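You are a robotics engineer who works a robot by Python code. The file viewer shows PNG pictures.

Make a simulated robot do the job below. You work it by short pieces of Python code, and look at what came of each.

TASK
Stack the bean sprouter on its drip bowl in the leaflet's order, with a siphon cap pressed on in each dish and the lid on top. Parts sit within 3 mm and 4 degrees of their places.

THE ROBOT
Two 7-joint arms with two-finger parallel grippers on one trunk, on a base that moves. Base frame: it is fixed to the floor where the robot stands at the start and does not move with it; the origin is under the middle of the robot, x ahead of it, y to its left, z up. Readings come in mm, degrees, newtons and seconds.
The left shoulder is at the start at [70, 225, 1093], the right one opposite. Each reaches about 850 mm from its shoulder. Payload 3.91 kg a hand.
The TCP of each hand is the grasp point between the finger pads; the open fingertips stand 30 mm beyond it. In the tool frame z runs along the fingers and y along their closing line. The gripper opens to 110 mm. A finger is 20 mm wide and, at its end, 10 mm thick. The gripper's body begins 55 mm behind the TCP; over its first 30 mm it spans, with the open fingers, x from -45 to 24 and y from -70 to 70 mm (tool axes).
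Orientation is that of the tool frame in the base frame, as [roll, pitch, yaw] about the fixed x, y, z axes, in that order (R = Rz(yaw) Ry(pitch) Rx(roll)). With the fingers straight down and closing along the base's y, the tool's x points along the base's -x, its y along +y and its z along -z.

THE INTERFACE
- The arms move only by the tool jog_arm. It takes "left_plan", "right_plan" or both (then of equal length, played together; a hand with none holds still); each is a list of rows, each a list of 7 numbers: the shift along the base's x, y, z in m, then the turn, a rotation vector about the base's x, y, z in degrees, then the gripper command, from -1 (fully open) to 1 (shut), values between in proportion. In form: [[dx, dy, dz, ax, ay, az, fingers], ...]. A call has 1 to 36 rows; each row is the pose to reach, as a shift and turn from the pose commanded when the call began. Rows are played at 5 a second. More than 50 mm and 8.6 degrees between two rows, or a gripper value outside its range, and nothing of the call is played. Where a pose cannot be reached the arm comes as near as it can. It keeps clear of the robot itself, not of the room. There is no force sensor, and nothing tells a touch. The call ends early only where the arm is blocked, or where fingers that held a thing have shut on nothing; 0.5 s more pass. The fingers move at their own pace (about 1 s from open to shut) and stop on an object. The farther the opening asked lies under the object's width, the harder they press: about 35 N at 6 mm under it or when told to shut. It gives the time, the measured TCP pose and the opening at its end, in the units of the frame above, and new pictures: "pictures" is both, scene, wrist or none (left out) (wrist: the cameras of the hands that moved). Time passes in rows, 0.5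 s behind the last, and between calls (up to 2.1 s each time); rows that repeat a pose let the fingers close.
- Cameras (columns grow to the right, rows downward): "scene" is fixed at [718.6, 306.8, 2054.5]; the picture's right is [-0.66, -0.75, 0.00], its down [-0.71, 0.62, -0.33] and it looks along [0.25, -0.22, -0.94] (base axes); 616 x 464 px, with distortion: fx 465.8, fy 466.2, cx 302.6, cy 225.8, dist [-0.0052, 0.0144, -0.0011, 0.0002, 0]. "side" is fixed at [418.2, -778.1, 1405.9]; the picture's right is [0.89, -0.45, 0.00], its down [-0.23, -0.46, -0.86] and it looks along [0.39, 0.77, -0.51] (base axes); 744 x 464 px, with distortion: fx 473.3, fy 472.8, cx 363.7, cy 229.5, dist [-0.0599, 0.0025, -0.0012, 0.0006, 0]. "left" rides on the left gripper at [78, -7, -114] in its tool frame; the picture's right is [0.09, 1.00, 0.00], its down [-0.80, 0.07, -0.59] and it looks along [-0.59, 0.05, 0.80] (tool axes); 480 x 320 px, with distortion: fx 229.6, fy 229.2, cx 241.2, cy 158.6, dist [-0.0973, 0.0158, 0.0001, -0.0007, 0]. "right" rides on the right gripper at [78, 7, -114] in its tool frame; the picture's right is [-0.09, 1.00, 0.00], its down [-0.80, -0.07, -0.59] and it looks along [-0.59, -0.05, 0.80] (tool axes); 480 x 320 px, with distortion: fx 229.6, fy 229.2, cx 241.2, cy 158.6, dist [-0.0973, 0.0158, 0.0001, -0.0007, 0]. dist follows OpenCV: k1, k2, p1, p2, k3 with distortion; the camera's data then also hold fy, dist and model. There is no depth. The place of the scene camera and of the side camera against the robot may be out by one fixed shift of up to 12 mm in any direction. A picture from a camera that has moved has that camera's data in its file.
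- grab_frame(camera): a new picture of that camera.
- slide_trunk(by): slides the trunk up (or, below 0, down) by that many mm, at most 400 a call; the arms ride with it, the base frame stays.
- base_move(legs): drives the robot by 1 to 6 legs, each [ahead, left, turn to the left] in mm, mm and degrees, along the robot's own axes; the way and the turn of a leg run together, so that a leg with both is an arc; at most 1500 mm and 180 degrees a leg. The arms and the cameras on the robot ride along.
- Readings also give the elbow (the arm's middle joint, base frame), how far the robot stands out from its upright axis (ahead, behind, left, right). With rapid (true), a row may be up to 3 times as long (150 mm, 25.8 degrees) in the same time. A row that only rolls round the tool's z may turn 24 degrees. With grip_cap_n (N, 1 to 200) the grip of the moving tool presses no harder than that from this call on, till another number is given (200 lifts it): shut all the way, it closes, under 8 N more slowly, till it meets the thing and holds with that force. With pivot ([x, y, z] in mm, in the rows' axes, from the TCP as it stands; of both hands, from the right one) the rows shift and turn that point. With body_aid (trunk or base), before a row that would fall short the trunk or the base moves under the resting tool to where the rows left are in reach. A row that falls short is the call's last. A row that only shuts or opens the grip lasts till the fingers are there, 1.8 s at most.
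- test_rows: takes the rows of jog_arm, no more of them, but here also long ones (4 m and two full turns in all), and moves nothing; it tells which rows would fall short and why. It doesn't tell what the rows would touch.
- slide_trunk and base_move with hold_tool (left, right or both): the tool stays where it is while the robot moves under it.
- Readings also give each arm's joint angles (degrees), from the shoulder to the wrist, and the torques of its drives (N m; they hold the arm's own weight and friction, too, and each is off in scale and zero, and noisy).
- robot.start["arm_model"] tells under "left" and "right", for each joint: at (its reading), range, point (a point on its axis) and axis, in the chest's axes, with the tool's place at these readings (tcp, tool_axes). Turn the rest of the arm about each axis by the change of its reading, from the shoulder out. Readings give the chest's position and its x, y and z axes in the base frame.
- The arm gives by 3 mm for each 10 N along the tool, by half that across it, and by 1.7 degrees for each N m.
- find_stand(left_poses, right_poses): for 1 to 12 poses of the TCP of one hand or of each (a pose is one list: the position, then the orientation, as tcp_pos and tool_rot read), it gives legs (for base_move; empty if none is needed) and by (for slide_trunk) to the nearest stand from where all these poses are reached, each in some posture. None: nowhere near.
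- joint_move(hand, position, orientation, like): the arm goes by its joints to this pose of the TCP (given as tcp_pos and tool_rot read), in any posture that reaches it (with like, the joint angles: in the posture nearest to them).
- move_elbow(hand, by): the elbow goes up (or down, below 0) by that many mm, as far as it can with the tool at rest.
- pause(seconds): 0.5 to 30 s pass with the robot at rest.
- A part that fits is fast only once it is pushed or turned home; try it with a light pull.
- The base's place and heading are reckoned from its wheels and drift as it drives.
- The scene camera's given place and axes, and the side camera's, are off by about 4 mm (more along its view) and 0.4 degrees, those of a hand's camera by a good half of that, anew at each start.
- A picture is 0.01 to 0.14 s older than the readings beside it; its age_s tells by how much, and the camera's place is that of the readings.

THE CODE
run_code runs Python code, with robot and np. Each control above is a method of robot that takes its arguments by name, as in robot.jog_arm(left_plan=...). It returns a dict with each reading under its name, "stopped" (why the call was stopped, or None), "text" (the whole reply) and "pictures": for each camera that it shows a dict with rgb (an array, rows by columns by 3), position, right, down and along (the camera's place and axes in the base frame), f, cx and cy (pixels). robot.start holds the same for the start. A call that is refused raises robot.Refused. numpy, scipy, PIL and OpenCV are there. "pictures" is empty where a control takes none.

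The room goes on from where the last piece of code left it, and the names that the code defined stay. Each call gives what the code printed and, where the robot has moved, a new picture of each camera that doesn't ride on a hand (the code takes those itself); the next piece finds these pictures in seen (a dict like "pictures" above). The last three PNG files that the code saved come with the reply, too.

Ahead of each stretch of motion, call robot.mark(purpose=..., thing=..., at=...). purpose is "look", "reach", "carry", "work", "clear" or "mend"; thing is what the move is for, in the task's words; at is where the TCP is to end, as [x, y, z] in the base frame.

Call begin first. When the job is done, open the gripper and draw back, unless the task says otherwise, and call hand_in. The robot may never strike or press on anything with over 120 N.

Request:
begin()

```text
The code runs in /workdir/runs/start0.
time_s: 0.0
left_tcp_pos: [501.1, 213.9, 1091.3]
left_tool_rot: [-180.0, 0.0, -179.9]
left_gripper_width: 110.1
left_joint angles: [150.6, 23.6, -136.6, 86.1, -83.8, 53.4, 132.1]
left_joint torques: [14.67, -1.81, 5.23, -7.94, 0.17, 0.18, 0.08]
left_elbow: [219.6, 331.8, 1333.6]
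right_tcp_pos: [408.8, -172.1, 1063.5]
right_tool_rot: [-180.0, -0.1, -180.0]
right_gripper_width: 110.0
right_joint angles: [151.9, 35.7, -120.9, 111.1, -83.8, 47.6, 154.2]
right_joint torques: [9.8, -0.89, 6.01, -5.73, 0.08, 0.05, -0.03]
right_elbow: [197.6, -382.8, 1313.1]
trunk travel left (down, up): [-588.0, 352.0]
robot x, y, heading: [1.8, 2.4, -0.0]
stands out: [553.0, 265.0, 412.0, 462.0]
chest position: [5.1, -0.3, 1093.4]
chest axes: [[1.0, 0.0, -0.0037], [0.0, 1.0, 0.0001], [0.0037, -0.0001, 1.0]]
at 0 s; pictures: scene, side
```

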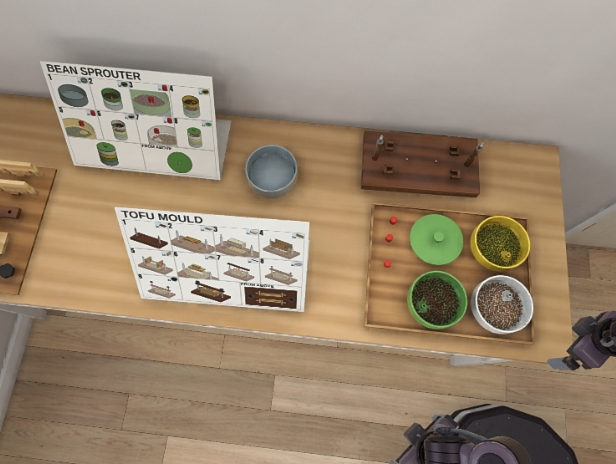

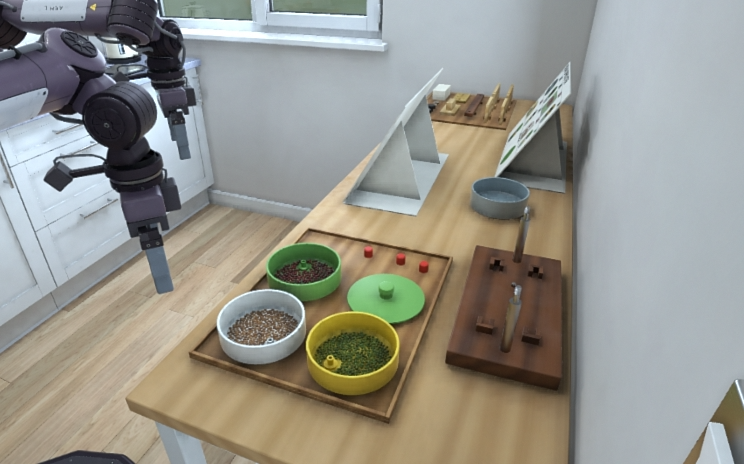

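```python
from PIL import Image
import cv2
print(robot.start.keys())
print({k:v for k,v in robot.start.items() if k not in('pictures','text')})
P=robot.start['pictures']
for k in P: print(k,{a:b for a,b in P[k].items() if a!='rgb'})
def crop(p,box,s,name):
    im=Image.fromarray(p['rgb'] if isinstance(p,dict) else p).crop(box); im=im.resize((int(im.width*s),int(im.height*s)),Image.LANCZOS); im.save(name)
crop(P['scene'],(30,50,240,190),6,'a.png')
L=robot.grab_frame(camera='left')['pictures']['left']; R=robot.grab_frame(camera='right')['pictures']['right']
Image.fromarray(np.hstack([L['rgb'],R['rgb']])).save('b.png')
crop(P['scene'],(355,190,555,350),6,'c.png')
```

```text
dict_keys(['stopped', 'text', 'time_s', 'left_tcp_pos', 'left_tool_rot', 'left_gripper_width', 'left_joint angles', 'left_joint torques', 'left_elbow', 'right_tcp_pos', 'right_tool_rot', 'right_gripper_width', 'right_joint angles', 'right_joint torques', 'right_elbow', 'trunk travel left (down, up)', 'robot x, y, heading', 'stands out', 'chest position', 'chest axes', 'pictures', 'arm_model'])
{'stopped': None, 'time_s': 0.0, 'left_tcp_pos': [501.1, 213.9, 1091.3], 'left_tool_rot': [-180.0, 0.0, -179.9], 'left_gripper_width': 110.1, 'left_joint angles': [150.6, 23.6, -136.6, 86.1, -83.8, 53.4, 132.1], 'left_joint torques': [14.67, -1.81, 5.23, -7.94, 0.17, 0.18, 0.08], 'left_elbow': [219.6, 331.8, 1333.6], 'right_tcp_pos': [408.8, -172.1, 1063.5], 'right_tool_rot': [-180.0, -0.1, -180.0], 'right_gripper_width': 110.0, 'right_joint angles': [151.9, 35.7, -120.9, 111.1, -83.8, 47.6, 154.2], 'right_joint torques': [9.8, -0.89, 6.01, -5.73, 0.08, 0.05, -0.03], 'right_elbow': [197.6, -382.8, 1313.1], 'trunk travel left (down, up)': [-588.0, 352.0], 'robot x, y, heading': [1.8, 2.4, -0.0], 'stands out': [553.0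, 265.0, 412.0, 462.0], 'chest position': [5.1, -0.3, 1093.4], 'chest axes': [[1.0, 0.0, -0.0037], [0.0, 1.0, 0.0001], [0.0037, -0.0001, 1.0]], 'arm_model': {'left': {'at': [150.56, 23.57, -136.55, 86.06, -83.76, 53.44, 132.07], 'range': [[-66.0, 170.0], [-23.0, 147.0], [-147.0, 147.0], [2.0, 144.0], [-84.0, 84.0], [-115.0, 115.0], [-172.0, 172.0]], 'point': [[65.9, 155.1, 0.4], [65.9, 225.1, 0.4], [106.2, 261.0, 72.4], [215.6, 332.4, 238.1], [450.5, 169.9, 237.3], [491.2, 214.6, 192.9], [491.5, 214.6, 137.9]], 'axis': [[0.0, -1.0, 0.0001], [-0.8727, 0.0, 0.4882], [-0.4475, -0.3998, -0.7999], [0.4584, 0.6654, -0.5891], [-0.3937, -0.4422, -0.8059], [-0.7422, 0.6701, -0.0051], [-0.0068, 0.0001, 1.0]], 'slides': [False, False, False, False, False, False, False], 'tcp': [492.5, 214.6, 2.9], 'tool_axes': [[-1.0, 0.0001, -0.0068], [0.0001, 1.0, -0.0001], [0.0068, -0.0001, -1.0]]}, 'right': {'at': [151.87, 35.66, -120.93, 111.08, -83.77, 47.59, 154.2], 'range': [[-66.0, 170.0], [-23.0, 147.0], [-147.0, 147.0], [2.0, 144.0], [-84.0, 84.0], [-115.0, 115.0], [-172.0, 172.0]], 'point': [[65.9, -154.9, 0.4], [65.9, -224.9, 0.5], [100.2, -277.4, 65.1], [193.8, -385.9, 219.9], [350.0, -146.7, 214.6], [400.1, -170.8, 164.3], [400.5, -170.8, 109.3]], 'axis': [[0.0, -1.0, 0.0001], [0.8836, 0.0, -0.4683], [0.3805, -0.5829, 0.7179], [-0.6176, 0.4177, 0.6664], [0.6026, -0.2933, 0.7422], [0.4355, 0.9002, 0.0022], [0.0062, -0.0006, -1.0]], 'slides': [False, False, False, False, False, False, False], 'tcp': [401.3, -170.9, -25.7], 'tool_axes': [[-1.0, 0.0003, -0.0062], [0.0003, 1.0, -0.0006], [0.0062, -0.0006, -1.0]]}}}
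scene {'position': array([ 718.6,  306.8, 2054.5]), 'right': array([-0.6613, -0.7502,  0.    ]), 'down': array([-0.7085,  0.6245, -0.3287]), 'along': array([ 0.2466, -0.2173, -0.9444]), 'f': 465.8, 'cx': 302.6, 'cy': 225.8, 'fy': 466.2, 'dist': array([-0.0052,  0.0144, -0.0011,  0.0002,  0.    ]), 'model': 'radial', 'age_s': 0.03}
right {'position': array([ 332.6, -164.7, 1178.8]), 'right': array([ 0.0888,  0.9961, -0.0015]), 'down': array([ 0.8014, -0.0705,  0.5939]), 'along': array([ 0.5915, -0.054 , -0.8045]), 'f': 229.6, 'cx': 241.2, 'cy': 158.6, 'fy': 229.2, 'dist': array([-0.0973,  0.0158,  0.0001, -0.0007,  0.    ]), 'model': 'radial', 'age_s': 0.048}
left {'position': array([ 421.8,  208.4, 1206.6]), 'right': array([-8.770e-02,  9.961e-01, -3.000e-04]), 'down': array([0.8008, 0.0706, 0.5948]), 'along': array([ 0.5924,  0.0519, -0.8039]), 'f': 229.6, 'cx': 241.2, 'cy': 158.6, 'fy': 229.2, 'dist': array([-0.0973,  0.0158,  0.0001, -0.0007,  0.    ]), 'model': 'radial', 'age_s': 0.046}
side {'position': array([ 418.2, -778.1, 1405.9]), 'right': array([ 0.8909, -0.4543,  0.    ]), 'down': array([-0.2321, -0.4551, -0.8596]), 'along': array([ 0.3905,  0.7658, -0.5109]), 'f': 473.3, 'cx': 363.7, 'cy': 229.5, 'fy': 472.8, 'dist': array([-0.0599,  0.0025, -0.0012,  0.0006,  0.    ]), 'model': 'radial', 'age_s': 0.025}
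at 0 s; pictures: a.png, b.png, c.png
```

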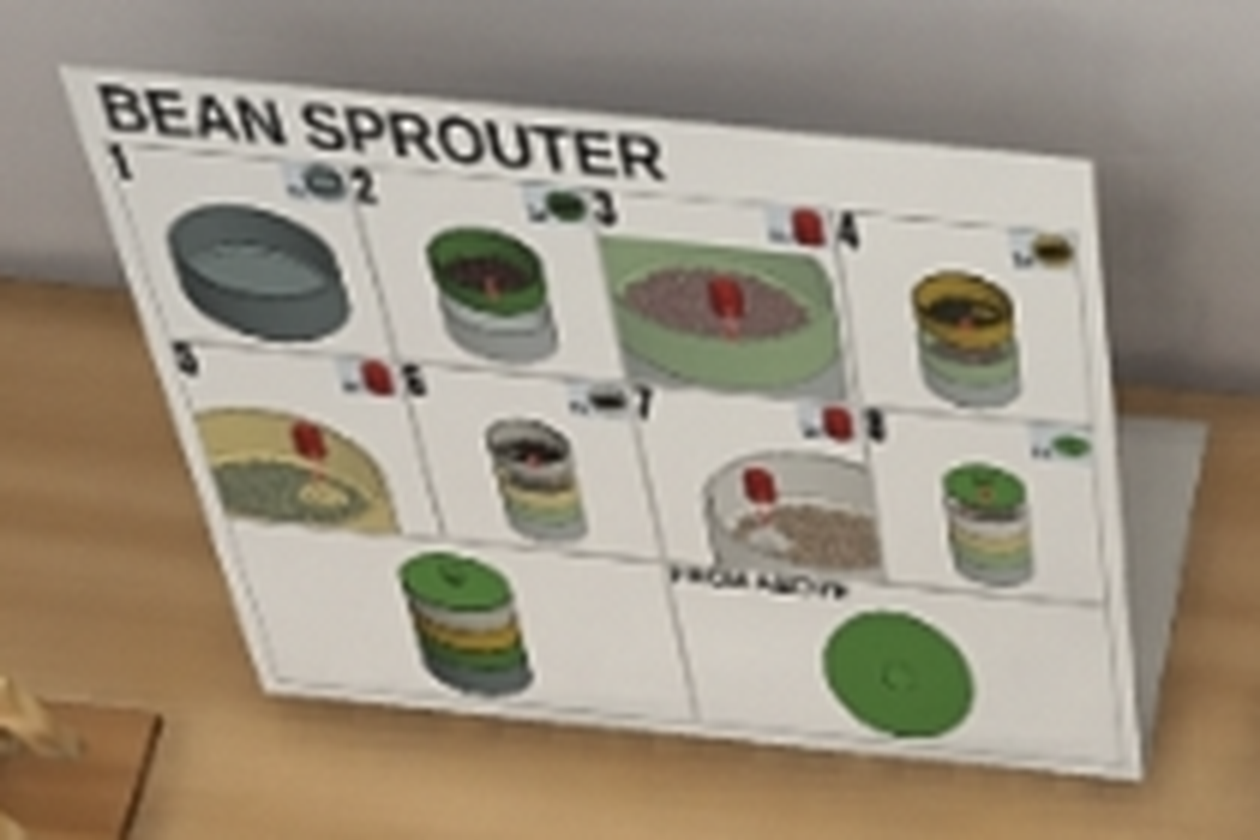

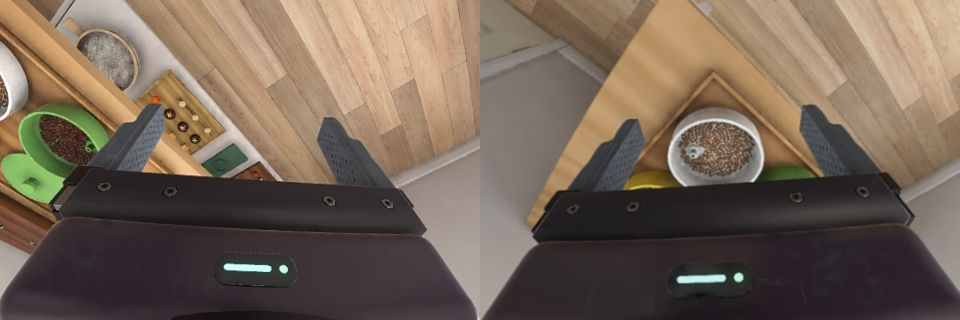

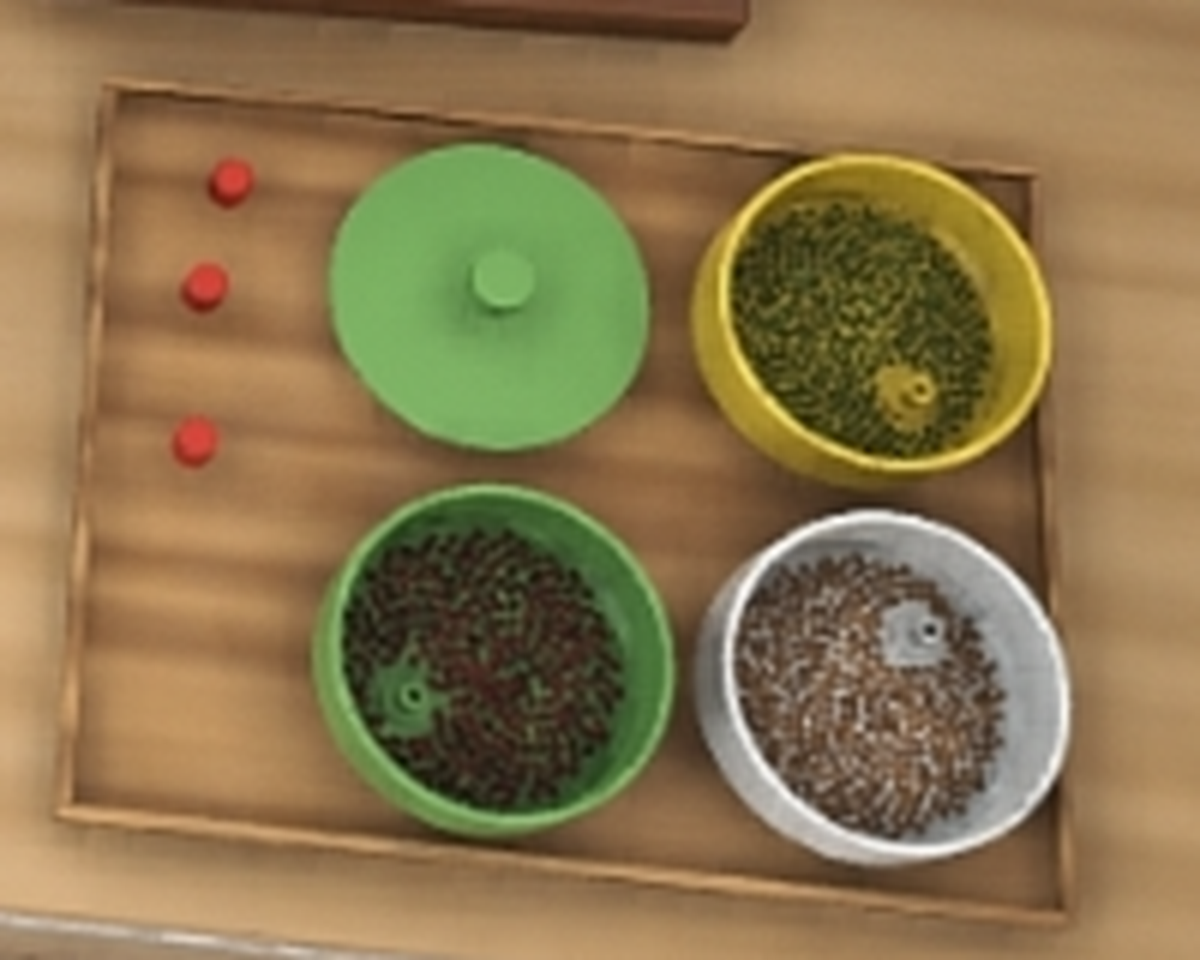

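```python
def avg(cam,n=12):
    ps=[robot.grab_frame(camera=cam)['pictures'][cam] for i in range(n)]
    p=dict(ps[-1]); a=np.mean([q['rgb'].astype(float) for q in ps],0); p['f32']=a; p['rgb']=np.clip(a+.5,0,255).astype(np.uint8); return p
def K(p): return np.array([[p['f'],0,p['cx']],[0,p['fy'],p['cy']],[0,0,1]])
def Rm(p):
    M=np.array([p['right'],p['down'],p['along']]); u,s,v=np.linalg.svd(M); return u@v
def ray(p,uv):
    uv=np.array(uv,float).reshape(-1,1,2)
    n=cv2.undistortPointsIter(uv,K(p),np.array(p['dist']),None,None,(3,50,1e-9)).reshape(-1,2)
    d=np.c_[n,np.ones(len(n))]@Rm(p); d/=np.linalg.norm(d,axis=1)[:,None]
    return d if len(d)>1 else d[0]
def proj(p,X):
    X=np.array(X,float).reshape(-1,3); c=(X-p['position'])@Rm(p).T
    uv=cv2.projectPoints(c,np.zeros(3),np.zeros(3),K(p),np.array(p['dist']))[0].reshape(-1,2)
    return uv if len(uv)>1 else uv[0]
def onz(p,uv,z):
    d=ray(p,uv); t=(z-p['position'][2])/d[...,2]; return p['position']+d*np.array(t)[...,None]
def tri(*obs):
    A=np.zeros((3,3));b=np.zeros(3);Ms=[]
    for p,uv in obs:
        d=ray(p,uv);M=np.eye(3)-np.outer(d,d);A+=M;b+=M@p['position'];Ms.append((M,p['position']))
    X=np.linalg.solve(A,b); return X,[round(float(np.linalg.norm(M@(X-c))),1) for M,c in Ms]
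np.set_printoptions(precision=2,suppress=True)
S0=avg('scene');D0=avg('side');R0=avg('right',6);L0=avg('left',6)
crop(S0,(30,50,240,190),6,'a.png')
crop(D0,(180,220,460,430),5,'b.png')
crop(D0,(420,50,600,240),6,'c.png')
print(robot.grab_frame(camera='left')['text'])
```

```text
taken
at 0 s; pictures: a.png, b.png, c.png
```

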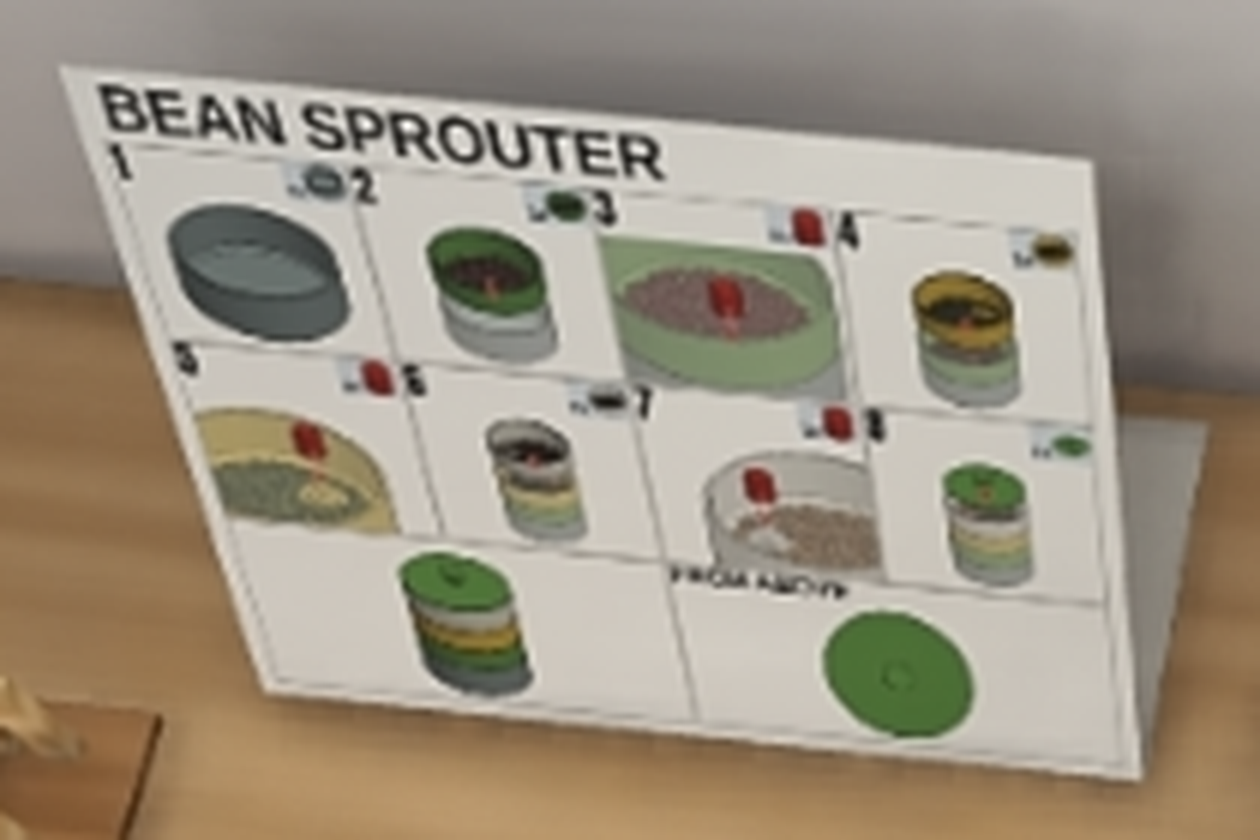

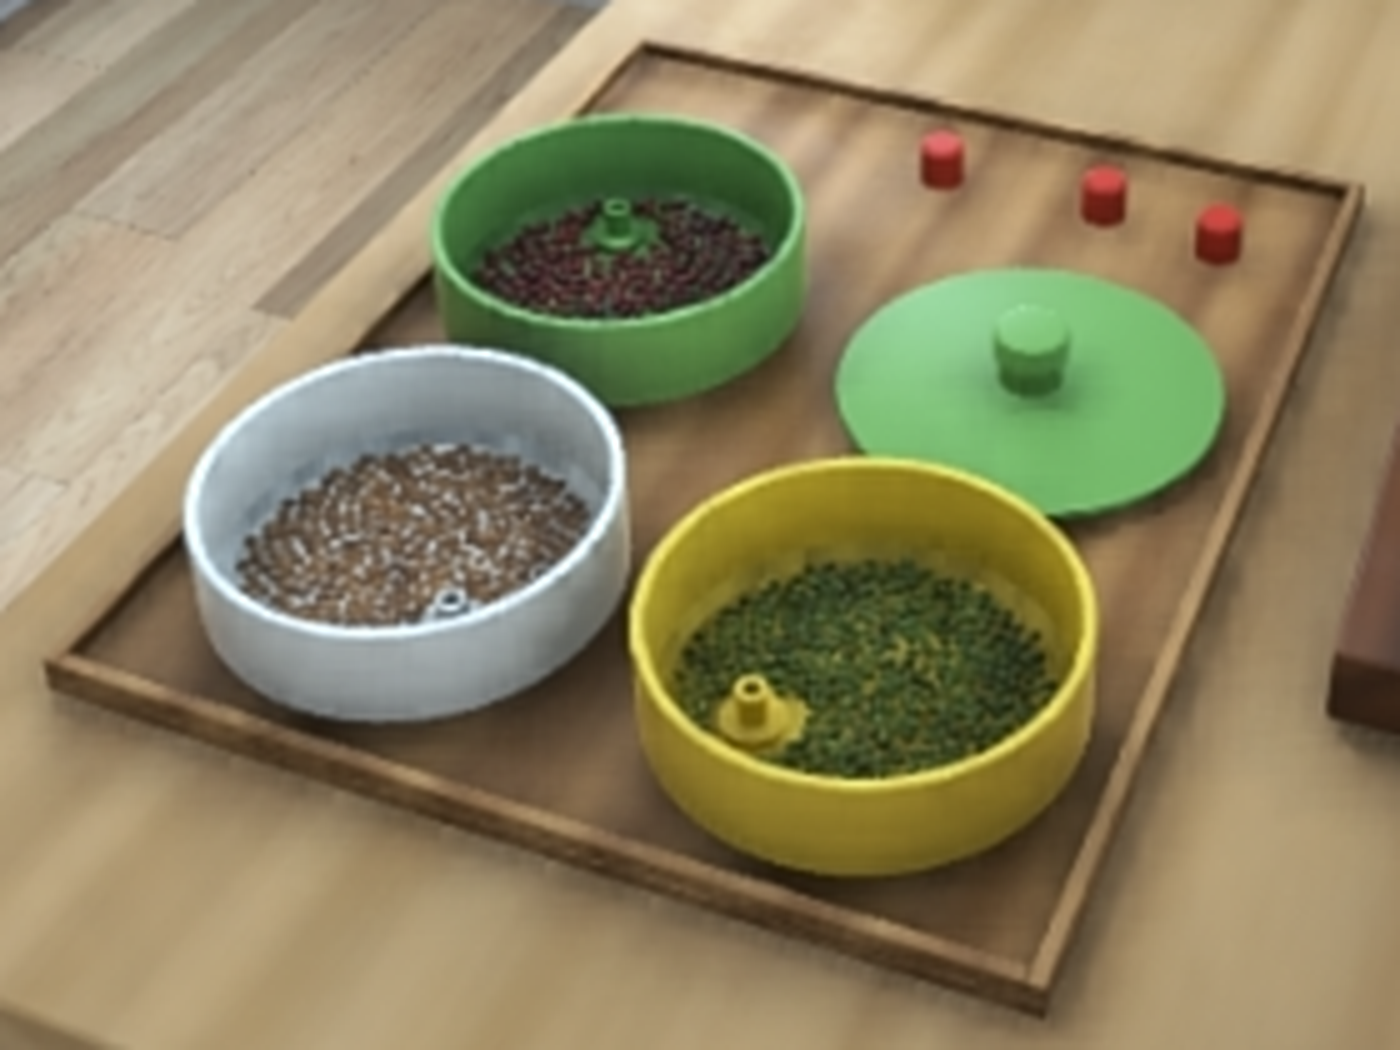

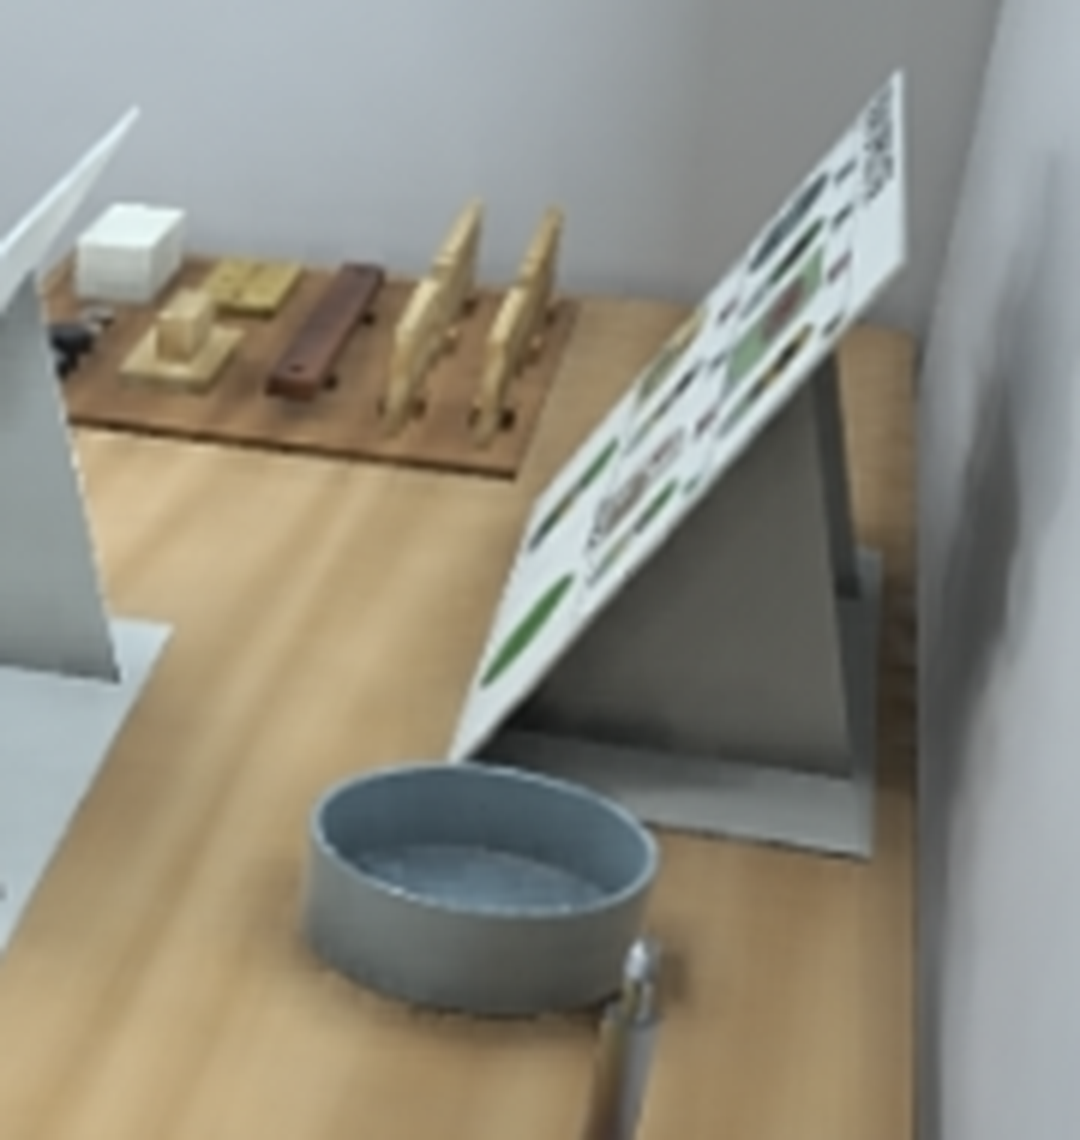

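```python
def cp(box0,s): return lambda x,y:(box0[0]+x/s-.5,box0[1]+y/s-.5)
s_=cp((355,190),6); d_=cp((180,220),5)
pts={'knob':((503,280),(1032,328)),'cap1':((196,437),(942,145)),'cap2':((207,284),(1104,181)),'cap3':((233,179),(1220,219)),
'gs':((412,695),(617,207)),'ws':((931,630),(451,597)),'ys':((921,388),(751,687)),
'tray1':((110,84),(1358,190)),'tray2':((62,815),(644,46)),'tray3':((1070,915),(50,662)),'tray4':((1037,172),(1042,988))}
X={}
for k,(a,b) in pts.items():
    X[k],e=tri((S0,s_(*a)),(D0,d_(*b))); print(k,X[k],e)
print('corner',tri((S0,(577,366)),(D0,(126,399))))
a_=cp((30,50),6);c_=cp((420,50),6)
print('leaf TL',tri((S0,a_(60,66)),(D0,c_(900,68))))
print('leaf TR',tri((S0,a_(1092,160)),(D0,c_(905,260))))
print('leaf BR',tri((S0,a_(1142,780)),(D0,c_(450,760))))
print('leaf foot',tri((S0,a_(1210,425)),(D0,c_(870,855))))
print('tofu TL',tri((S0,(115,207.5)),(D0,c_(137,106))))
print('tofu TR',tri((S0,(309.5,222)),(D0,(403,124))))
print('post1',tri((S0,(381,137)),(D0,(527,209))))
print('post2',tri((S0,(482,145)),(D0,(517,287))))
print('bowl',tri((S0,(271.5,168)),(D0,c_(485,838))))
crop(R0,(120,40,360,200),6,'a.png')
crop(L0,(0,60,160,230),6,'b.png')
crop(S0,(220,110,500,330),5,'c.png')
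```

```text
knob [ 760.24 -204.26  896.86] [5.0, 5.0]
cap1 [799.69 -60.16 878.77] [5.2, 5.2]
cap2 [ 845.79 -112.58  878.58] [5.5, 5.5]
cap3 [ 872.96 -155.87  878.44] [5.8, 5.8]
gs [661.45 -48.91 883.54] [3.9, 3.9]
ws [ 536.68 -231.7   887.35] [3.2, 3.2]
ys [ 606.74 -308.66  887.45] [5.2, 5.2]
tray1 [ 944.32 -150.6   867.11] [5.9, 5.9]
tray2 [724.47  91.62 865.16] [2.2, 2.2]
tray3 [ 419.3  -190.15  873.91] [3.3, 3.3]
tray4 [ 636.89 -431.6   874.14] [5.4, 5.4]
corner (array([ 314.5 , -231.02,  863.03]), [2.6, 2.6])
leaf TL (array([1698.59,  292.51, 1116.35]), [4.8, 4.8])
leaf TR (array([1386.76,    8.09, 1116.73]), [5.8, 5.8])
leaf BR (array([1281.28,  118.04,  870.01]), [1.7, 1.7])
leaf foot (array([1410.38,  -23.44,  857.82]), [7.2, 7.2])
tofu TL (array([1260.04,  368.78, 1117.49]), [2.4, 2.4])
tofu TR (array([ 958.89,   70.92, 1081.72]), [11.0, 11.0])
post1 (array([1035.13, -240.45, 1001.23]), [7.0, 7.0])
post2 (array([ 848.85, -414.23, 1006.24]), [6.1, 6.1])
bowl (array([1196.1 ,   -1.94,  902.34]), [5.4, 5.4])
at 0 s; pictures: a.png, b.png, c.png
```

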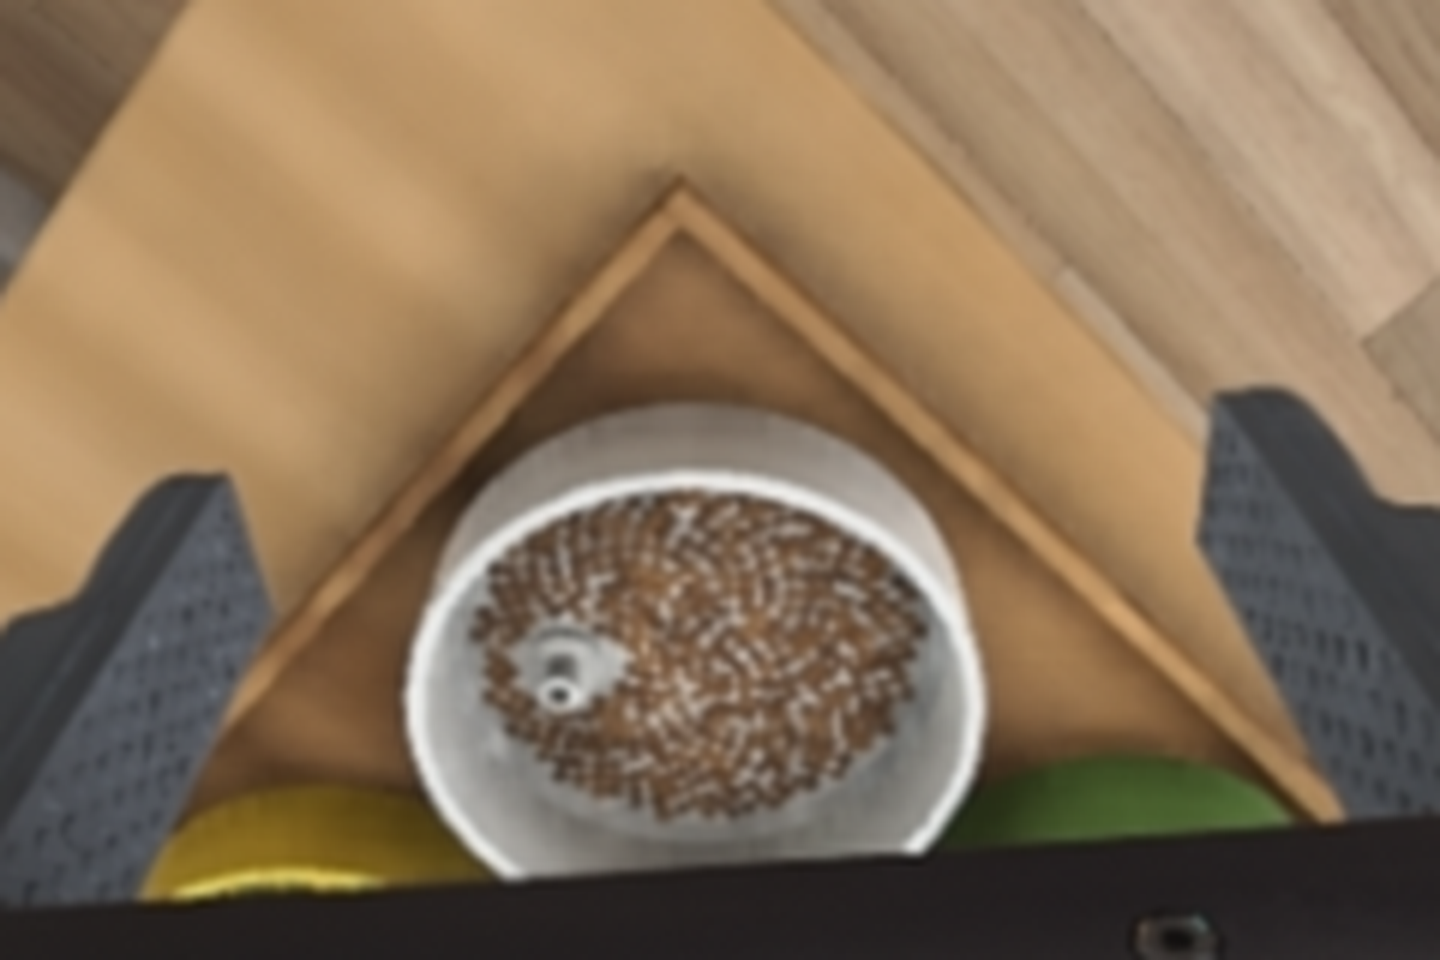

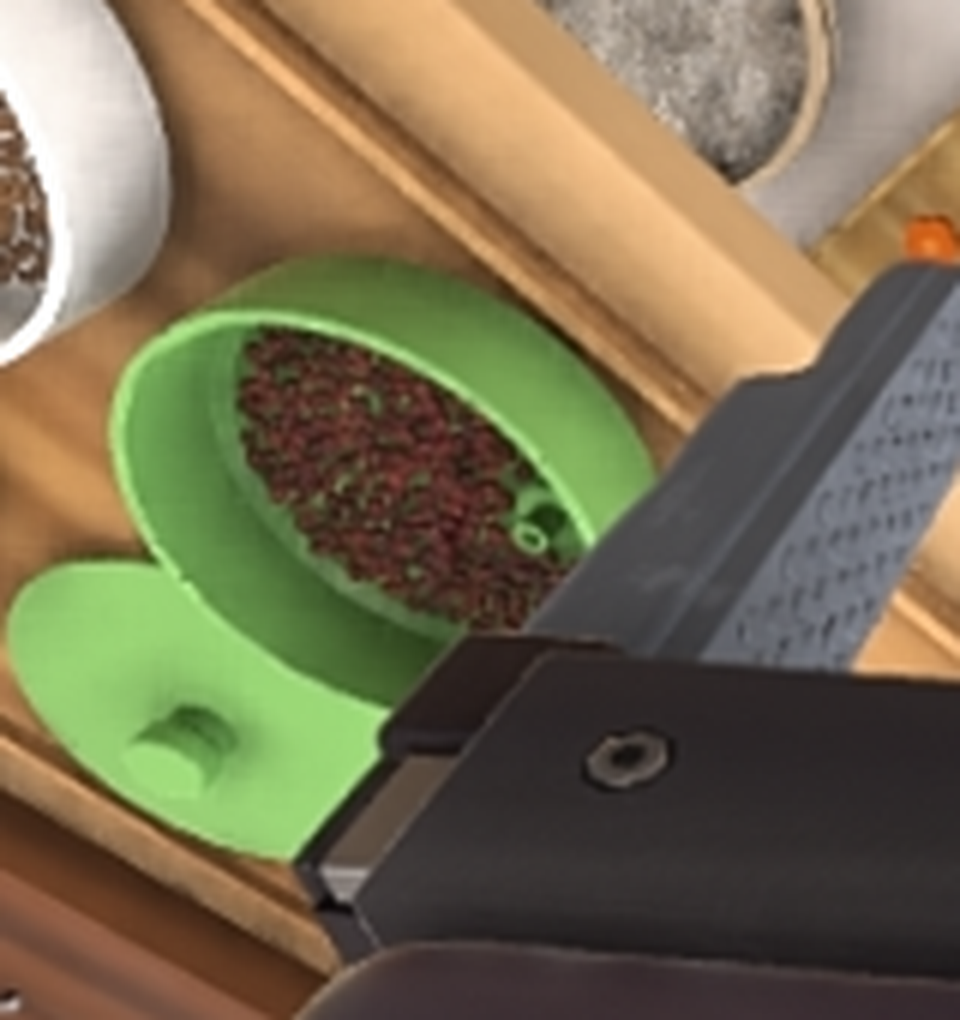

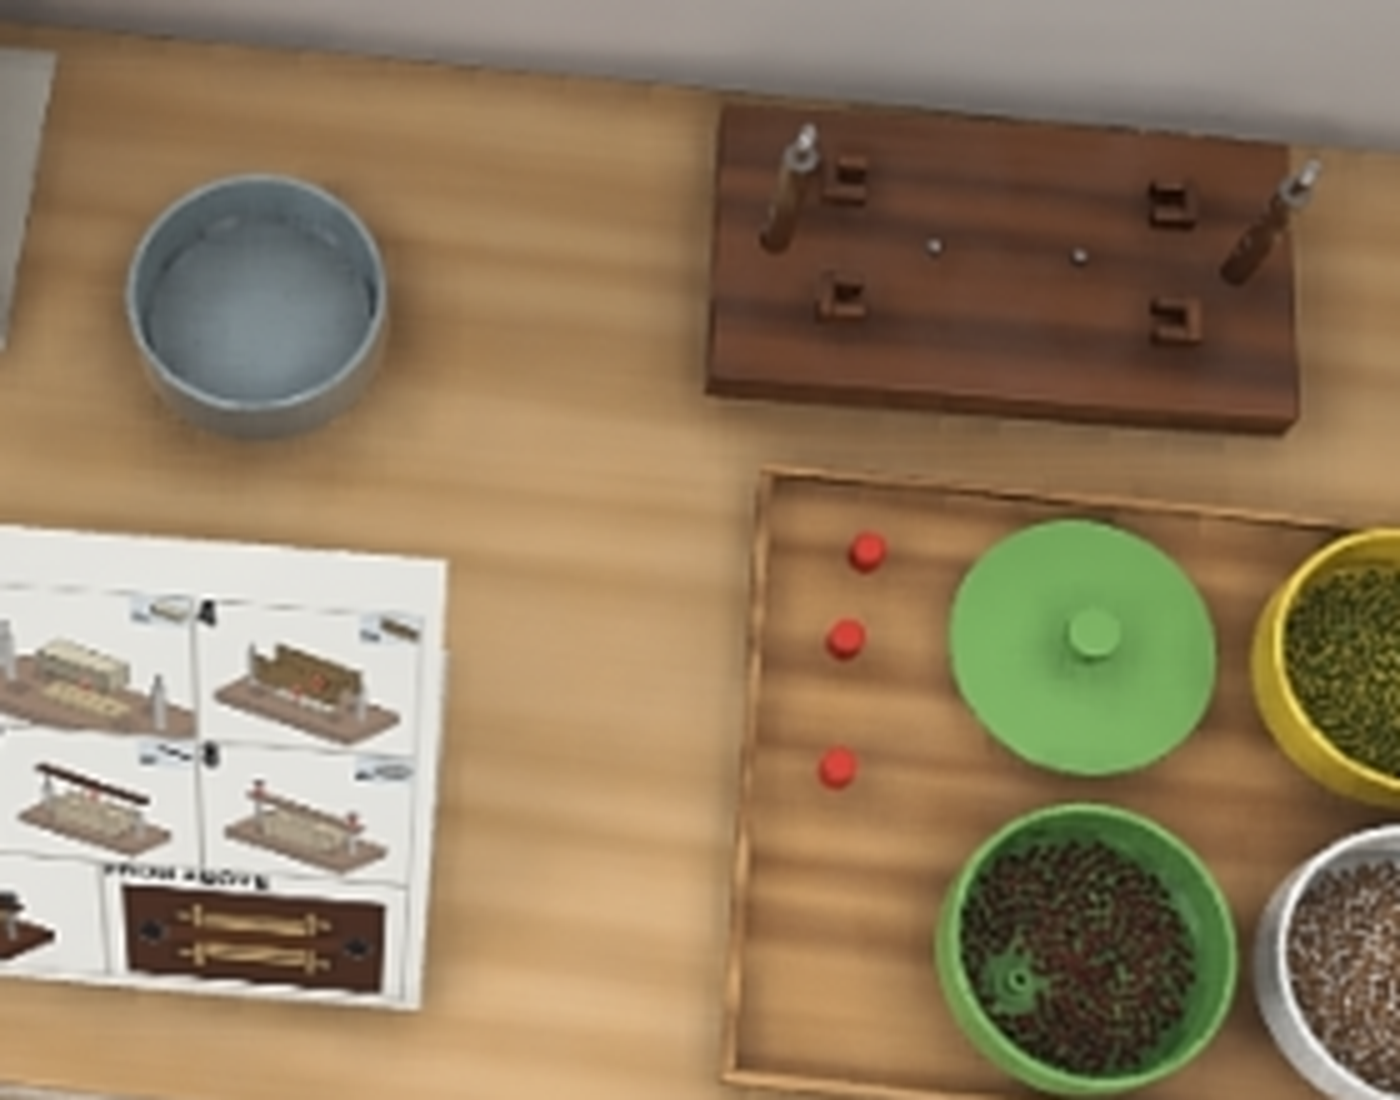

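```python
crop(S0,(380,290,616,464),6,'a.png')
crop(D0,(0,0,260,320),4,'b.png')
for z in (200,300,400):
    print(z,[ (onz(S0,uv,z)[:2].round(),round(float(np.linalg.norm(onz(S0,uv,z)[:2])))) for uv in [(470,407),(497,405),(535,415),(560,437),(573,460)]])
print('tofu', [onz(S0,uv,z) for uv,z in [((309.5,222),1117),((115,207.5),1117),((304,311.5),865),((141,298),865)]])
print('edge',[onz(S0,uv,860) for uv in [(0,303),(200,324),(400,346),(548,362),(559,146),(220,114)]])
print('leg',[onz(S0,(453,364),z) for z in (0,100)])
import inspect
print([a for a in dir(robot) if not a.startswith('_')])
```

```text
200 [(array([ 257., -115.]), 281), (array([ 195., -196.]), 276), (array([  80., -274.]), 286), (array([ -27., -284.]), 286), (array([-105., -259.]), 279)]
300 [(array([282., -92.]), 296), (array([ 223., -169.]), 280), (array([ 114., -243.]), 269), (array([  13., -252.]), 253), (array([ -61., -228.]), 236)]
400 [(array([306., -70.]), 314), (array([ 251., -141.]), 289), (array([ 149., -212.]), 259), (array([  53., -220.]), 227), (array([ -16., -198.]), 199)]
tofu [array([ 960.07,   74.32, 1117.  ]), array([1262.81,  367.76, 1117.  ]), array([853.86, 182.87, 865.  ]), array([1156.3 ,  474.21,  865.  ])]
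edge [array([1386.46,  753.78,  860.  ]), array([1004.86,  400.83,  860.  ]), array([631.91,  59.52, 860.  ]), array([ 363.66, -186.64,  860.  ]), array([ 723.68, -683.74,  860.  ]), array([1455.  ,  -16.08,  860.  ])]
leg [array([ 368.68, -234.04,    0.  ]), array([ 385.71, -207.72,  100.  ])]
['Refused', 'start']
at 0 s; pictures: a.png, b.png
```

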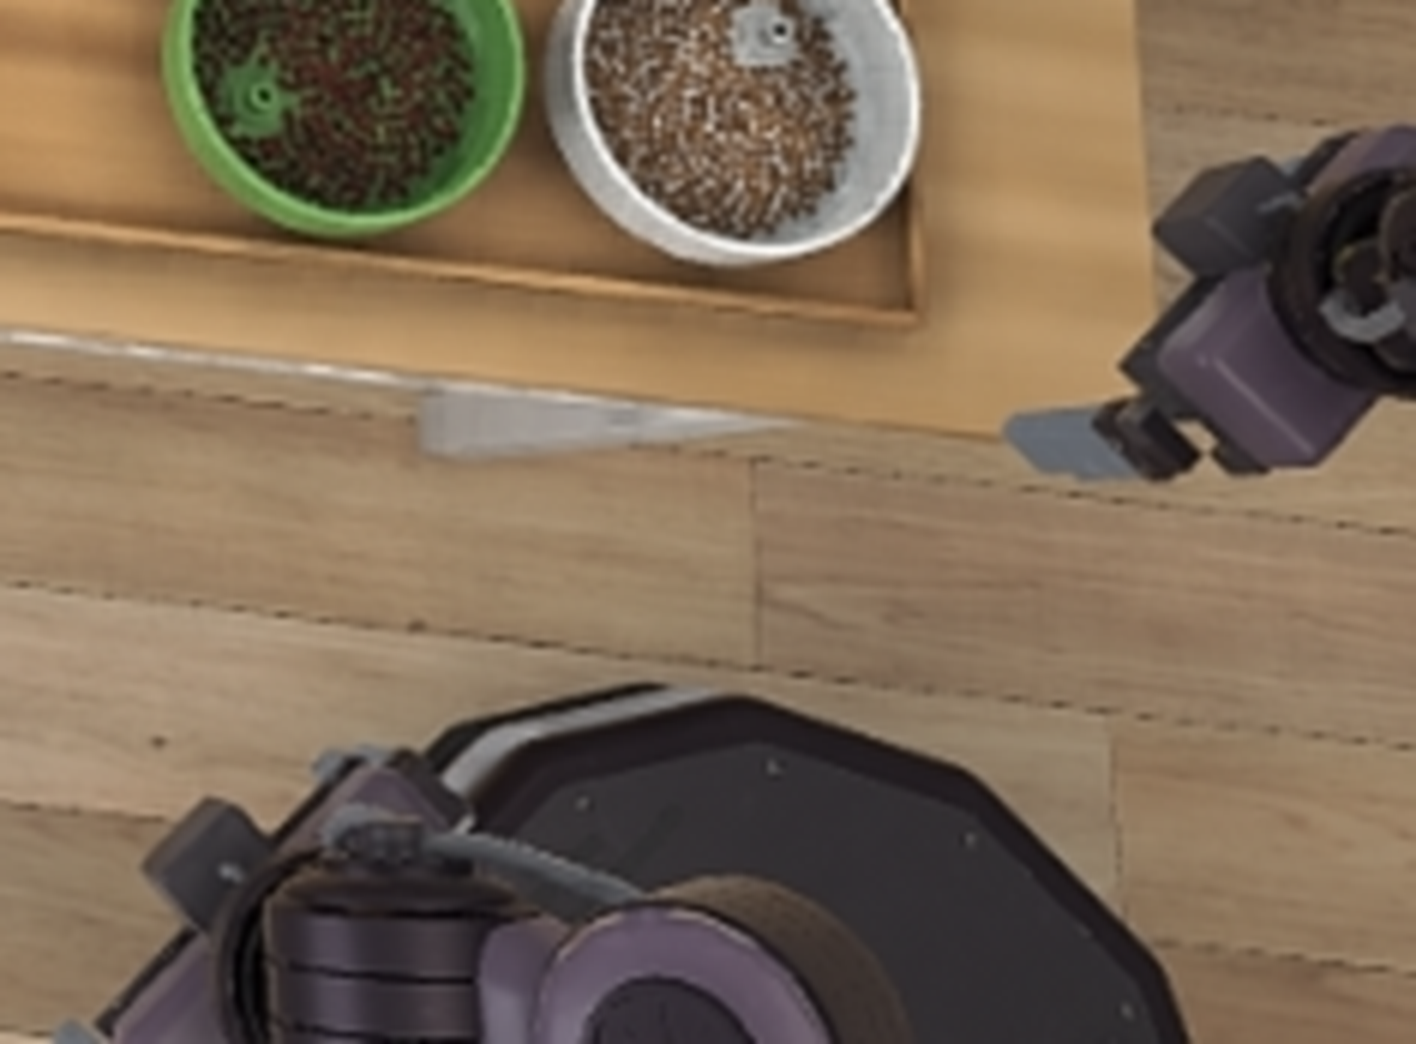

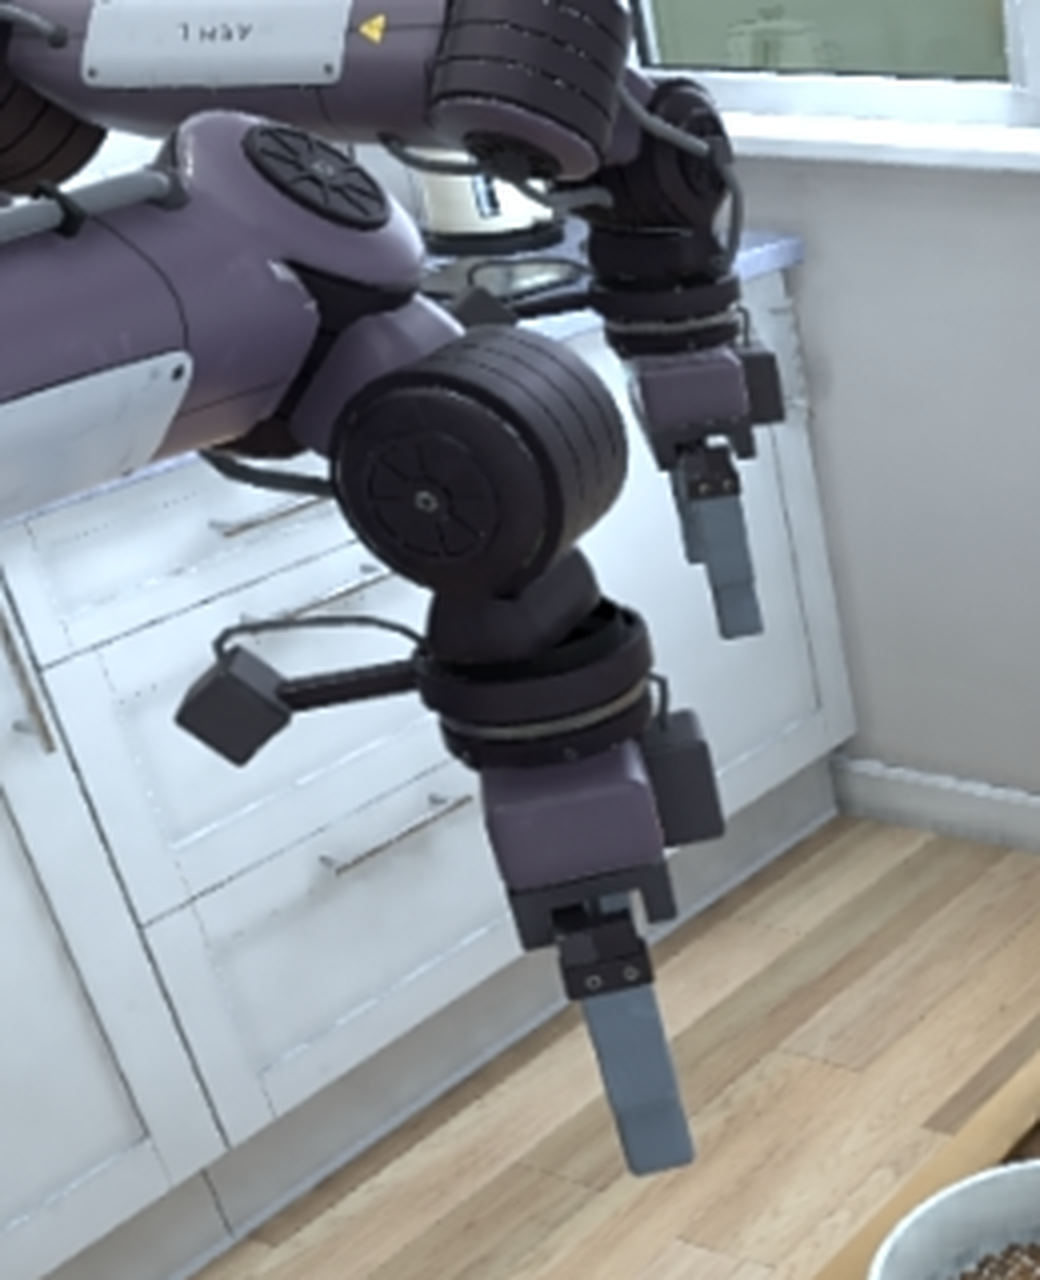

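```python
from scipy.optimize import least_squares
from scipy.ndimage import map_coordinates, gaussian_filter1d
from scipy.spatial.transform import Rotation as Rot
from PIL import ImageDraw
def circ(c,r,a=None):
    if a is None: a=np.linspace(0,360,90,endpoint=False)
    a=np.radians(a); return np.array(c,float)+r*np.c_[np.cos(a),np.sin(a),0*a]
def samp(p,uv):
    return np.stack([map_coordinates(p['rgb'][...,k].astype(float),[uv[...,1],uv[...,0]],order=3,mode='nearest') for k in range(3)],-1)
def findedge(p,c,r,w=3,mode='ridge',a=None,mask=None,thr=0):
    if a is None: a=np.linspace(0,360,90,endpoint=False)
    a=np.array(a,float)
    uv=proj(p,circ(c,r,a)); t=proj(p,circ(c,r,a+.5))-uv; t/=np.linalg.norm(t,axis=1)[:,None]; n=np.c_[t[:,1],-t[:,0]]
    o=proj(p,circ(c,r+.5,a))-uv; n*=np.sign((o*n).sum(1))[:,None]
    s=np.arange(-w-3,w+3.01,.1); q=uv[:,None]+s[None,:,None]*n[:,None]
    v=samp(p,q)
    if mode=='ridge': g=-gaussian_filter1d(v.mean(-1),7,axis=1,order=2,truncate=6)*100
    else: g=np.linalg.norm(gaussian_filter1d(v,4,axis=1,order=1),axis=-1)*10
    g[:,abs(s)>w]=-1e9; i=g.argmax(1); out=q[np.arange(len(a)),i]
    H,W=p['rgb'].shape[:2]
    ok=(abs(s[i])<w-.15)&(out[:,0]>2)&(out[:,0]<W-3)&(out[:,1]>2)&(out[:,1]<H-3)&(g.max(1)>thr)
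    if mask is not None: ok&=mask(out)
    return out[ok]
def cres(p,uv,c,r,Rr=None):
    pts=circ([0,0,0],r,np.arange(0,361,1.))
    if Rr is not None: pts=pts@Rr.T
    C=proj(p,pts+c); d=uv[:,None]-C[None,:-1]; i=(d**2).sum(-1).argmin(1); t=C[i+1]-C[i]; t/=np.linalg.norm(t,axis=1)[:,None]; e=uv-C[i]
    return e[:,0]*t[:,1]-e[:,1]*t[:,0]
def show(p,box,s,name=None,curves=(),dots=()):
    im=Image.fromarray(p['rgb']).crop(box); im=im.resize((int(im.width*s),int(im.height*s)),Image.BICUBIC); d=ImageDraw.Draw(im)
    f=lambda uv:((uv[0]-box[0]+.5)*s,(uv[1]-box[1]+.5)*s)
    for c in curves:
        for u in np.atleast_2d(proj(p,c)):
            x,y=f(u); d.ellipse([x-1,y-1,x+1,y+1],fill=(0,255,255))
    for c in dots:
        for u in np.atleast_2d(c):
            x,y=f(u); d.ellipse([x-1.5,y-1.5,x+1.5,y+1.5],fill=(255,0,255))
    if name: im.save(name)
    return im
def fit1(p,uvs,z,r=None):
    Q=onz(p,uvs,z)[:,:2]
    f=least_squares(lambda x:np.linalg.norm(Q-x[:2],axis=1)-(r or x[2]),[*Q.mean(0),70],loss='soft_l1',f_scale=.5); return np.array([*f.x[:2],z]),(r or f.x[2])
r_=cp((120,40),6);l_=cp((0,60),6);e_=cp((220,110),5)
cams={'S':S0,'D':D0,'R':R0,'L':L0}
seed={('g','S'):[s_(*x) for x in [(490,488),(335,640),(520,820),(670,670)]],
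('w','S'):[s_(*x) for x in [(875,512),(728,670),(905,853),(1065,700)]],
('y','S'):[s_(*x) for x in [(870,158),(723,290),(900,467),(1047,325)]],
('b','S'):[e_(*x) for x in [(258,177),(132,295),(255,405),(384,290)]],
('g','D'):[d_(*x) for x in [(630,118),(438,230),(620,324),(800,210)]],
('w','D'):[d_(*x) for x in [(430,350),(190,520),(390,631),(620,470)]],
('y','D'):[d_(*x) for x in [(865,462),(636,620),(865,785),(1092,630)]],
('b','D'):[c_(*x) for x in [(460,764),(315,825),(510,912),(656,855)]],
('w','R'):[r_(*x) for x in [(690,480),(416,705),(975,705),(500,865),(930,835)]],
('g','L'):[l_(*x) for x in [(260,316),(118,430),(185,580),(545,470),(350,700)]]}
E={}
for (o,k),uv in seed.items():
    p=cams[k];c,r=fit1(p,uv,910)
    m={'R':lambda u:u[:,1]<178,'L':lambda u:(u[:,0]+u[:,1])<236}.get(k)
    for it in range(3):
        e=findedge(p,c,r,2.5,mask=m); c,r=fit1(p,e,910)
    E[o,k]=e; print(o,k,c,round(r,1),len(e),np.std(cres(p,e,c,r)).round(2))
def adj(p,x):
    q=dict(p); Rr=Rot.from_rotvec(np.radians(x[3:6])).as_matrix(); q['position']=p['position']+x[:3]
    for k in('right','down','along'): q[k]=Rr@p[k]
    return q
PO={k:{'S':s_(*a),'D':d_(*b)} for k,(a,b) in pts.items() if not k.startswith('tray')}
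PO['ws']['R']=r_(559,694);PO['gs']['L']=l_(531,538);PO['knob']['L']=l_(165,770)
PO['TL']={'S':a_(60,66),'D':c_(900,68)};PO['TR']={'S':a_(1092,160),'D':c_(905,260)}
pk=list(PO); X0={k:tri(*[(cams[c],u) for c,u in PO[k].items()])[0] for k in pk}
def unpack(x):
    C={k:adj(cams[k],x[6*i:6*i+6]) for i,k in enumerate('SDRL')}; y=x[24:]
    O={o:np.array([y[2*i],y[2*i+1],y[8] if o!='b' else y[9]]) for i,o in enumerate('gwyb')}
    return C,O,y[10],dict(zip(pk,y[11:].reshape(-1,3)))
def res(x):
    C,O,r,Q=unpack(x); out=[x[:24]/np.array(([7]*3+[.3]*3)*2+([1.5]*3+[.2]*3)*2)]
    for (o,k),e in E.items(): out.append(cres(C[k],e,O[o],r)/.6)
    for k in pk:
        for c,u in PO[k].items(): out.append((proj(C[c],Q[k])-u)/.4)
    out.append(np.array([Q['gs'][2]-Q['ws'][2],Q['ys'][2]-Q['ws'][2],Q['cap1'][2]-Q['cap2'][2],Q['cap3'][2]-Q['cap2'][2]])/.3)
    return np.concatenate(out)
x0=np.r_[np.zeros(24),650,-83,530,-197,640,-318,1196,-2,910,905,72,np.concatenate([X0[k] for k in pk])]
f=least_squares(res,x0,loss='soft_l1'); C0,O0,r0,Q0=unpack(f.x); print(f.x[:24].reshape(4,6),O0,r0,Q0,f.cost,sep='\n')
for o in 'gyw':
    d=Q0[o+'s']-O0[o]; print(o,np.hypot(*d[:2]),np.degrees(np.arctan2(d[1],d[0])),d[2])
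```

```text
g S [654.07 -82.74 910.  ] 68.4 90 0.09
w S [ 539.05 -195.24  910.  ] 68.5 90 0.1
y S [ 646.94 -313.71  910.  ] 68.6 90 0.08
b S [1200.41   -2.47  910.  ] 68.5 90 0.11
g D [644.52 -88.82 910.  ] 66.9 90 0.22
w D [ 531.79 -198.37  910.  ] 66.7 90 0.12
y D [ 635.57 -314.44  910.  ] 66.5 90 0.16
b D [1177.1   -12.08  910.  ] 67.0 89 0.22
w R [ 535.48 -191.84  910.  ] 68.6 59 0.25
g L [648.57 -73.12 910.  ] 67.9 58 0.2
[[-0.92 -0.01  2.19  0.27  0.05 -0.23]
 [ 0.31 -5.59 17.18 -0.34 -0.06  0.1 ]
 [-0.24  1.41 -1.19  0.08 -0.01  0.1 ]
 [ 0.27 -0.99  0.58 -0.21  0.    0.  ]]
{'g': array([650.57, -77.57, 909.17]), 'w': array([ 535.01, -189.66,  909.17]), 'y': array([ 642.44, -308.22,  909.17]), 'b': array([1197.26,    0.93,  910.05])}
68.47443946987691
{'knob': array([ 761.16, -200.14,  900.68]), 'cap1': array([800.47, -55.71, 883.09]), 'cap2': array([ 846.78, -108.68,  883.08]), 'cap3': array([ 874.08, -152.39,  883.07]), 'gs': array([661.59, -43.3 , 887.61]), 'ws': array([ 535.94, -225.64,  887.69]), 'ys': array([ 606.83, -303.27,  887.74]), 'TL': array([1694.9 ,  290.39, 1125.18]), 'TR': array([1384.49,    7.75, 1125.6 ])}
33.168962286778104
g 36.00075200350103 72.1738526754965 -21.55413944527811
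y 35.95487460163904 172.07148691157477 -21.426008635113362
w 35.9924109348822 -88.5186944509565 -21.477694746401767
at 0 s; pictures: none, as the robot has not moved
```

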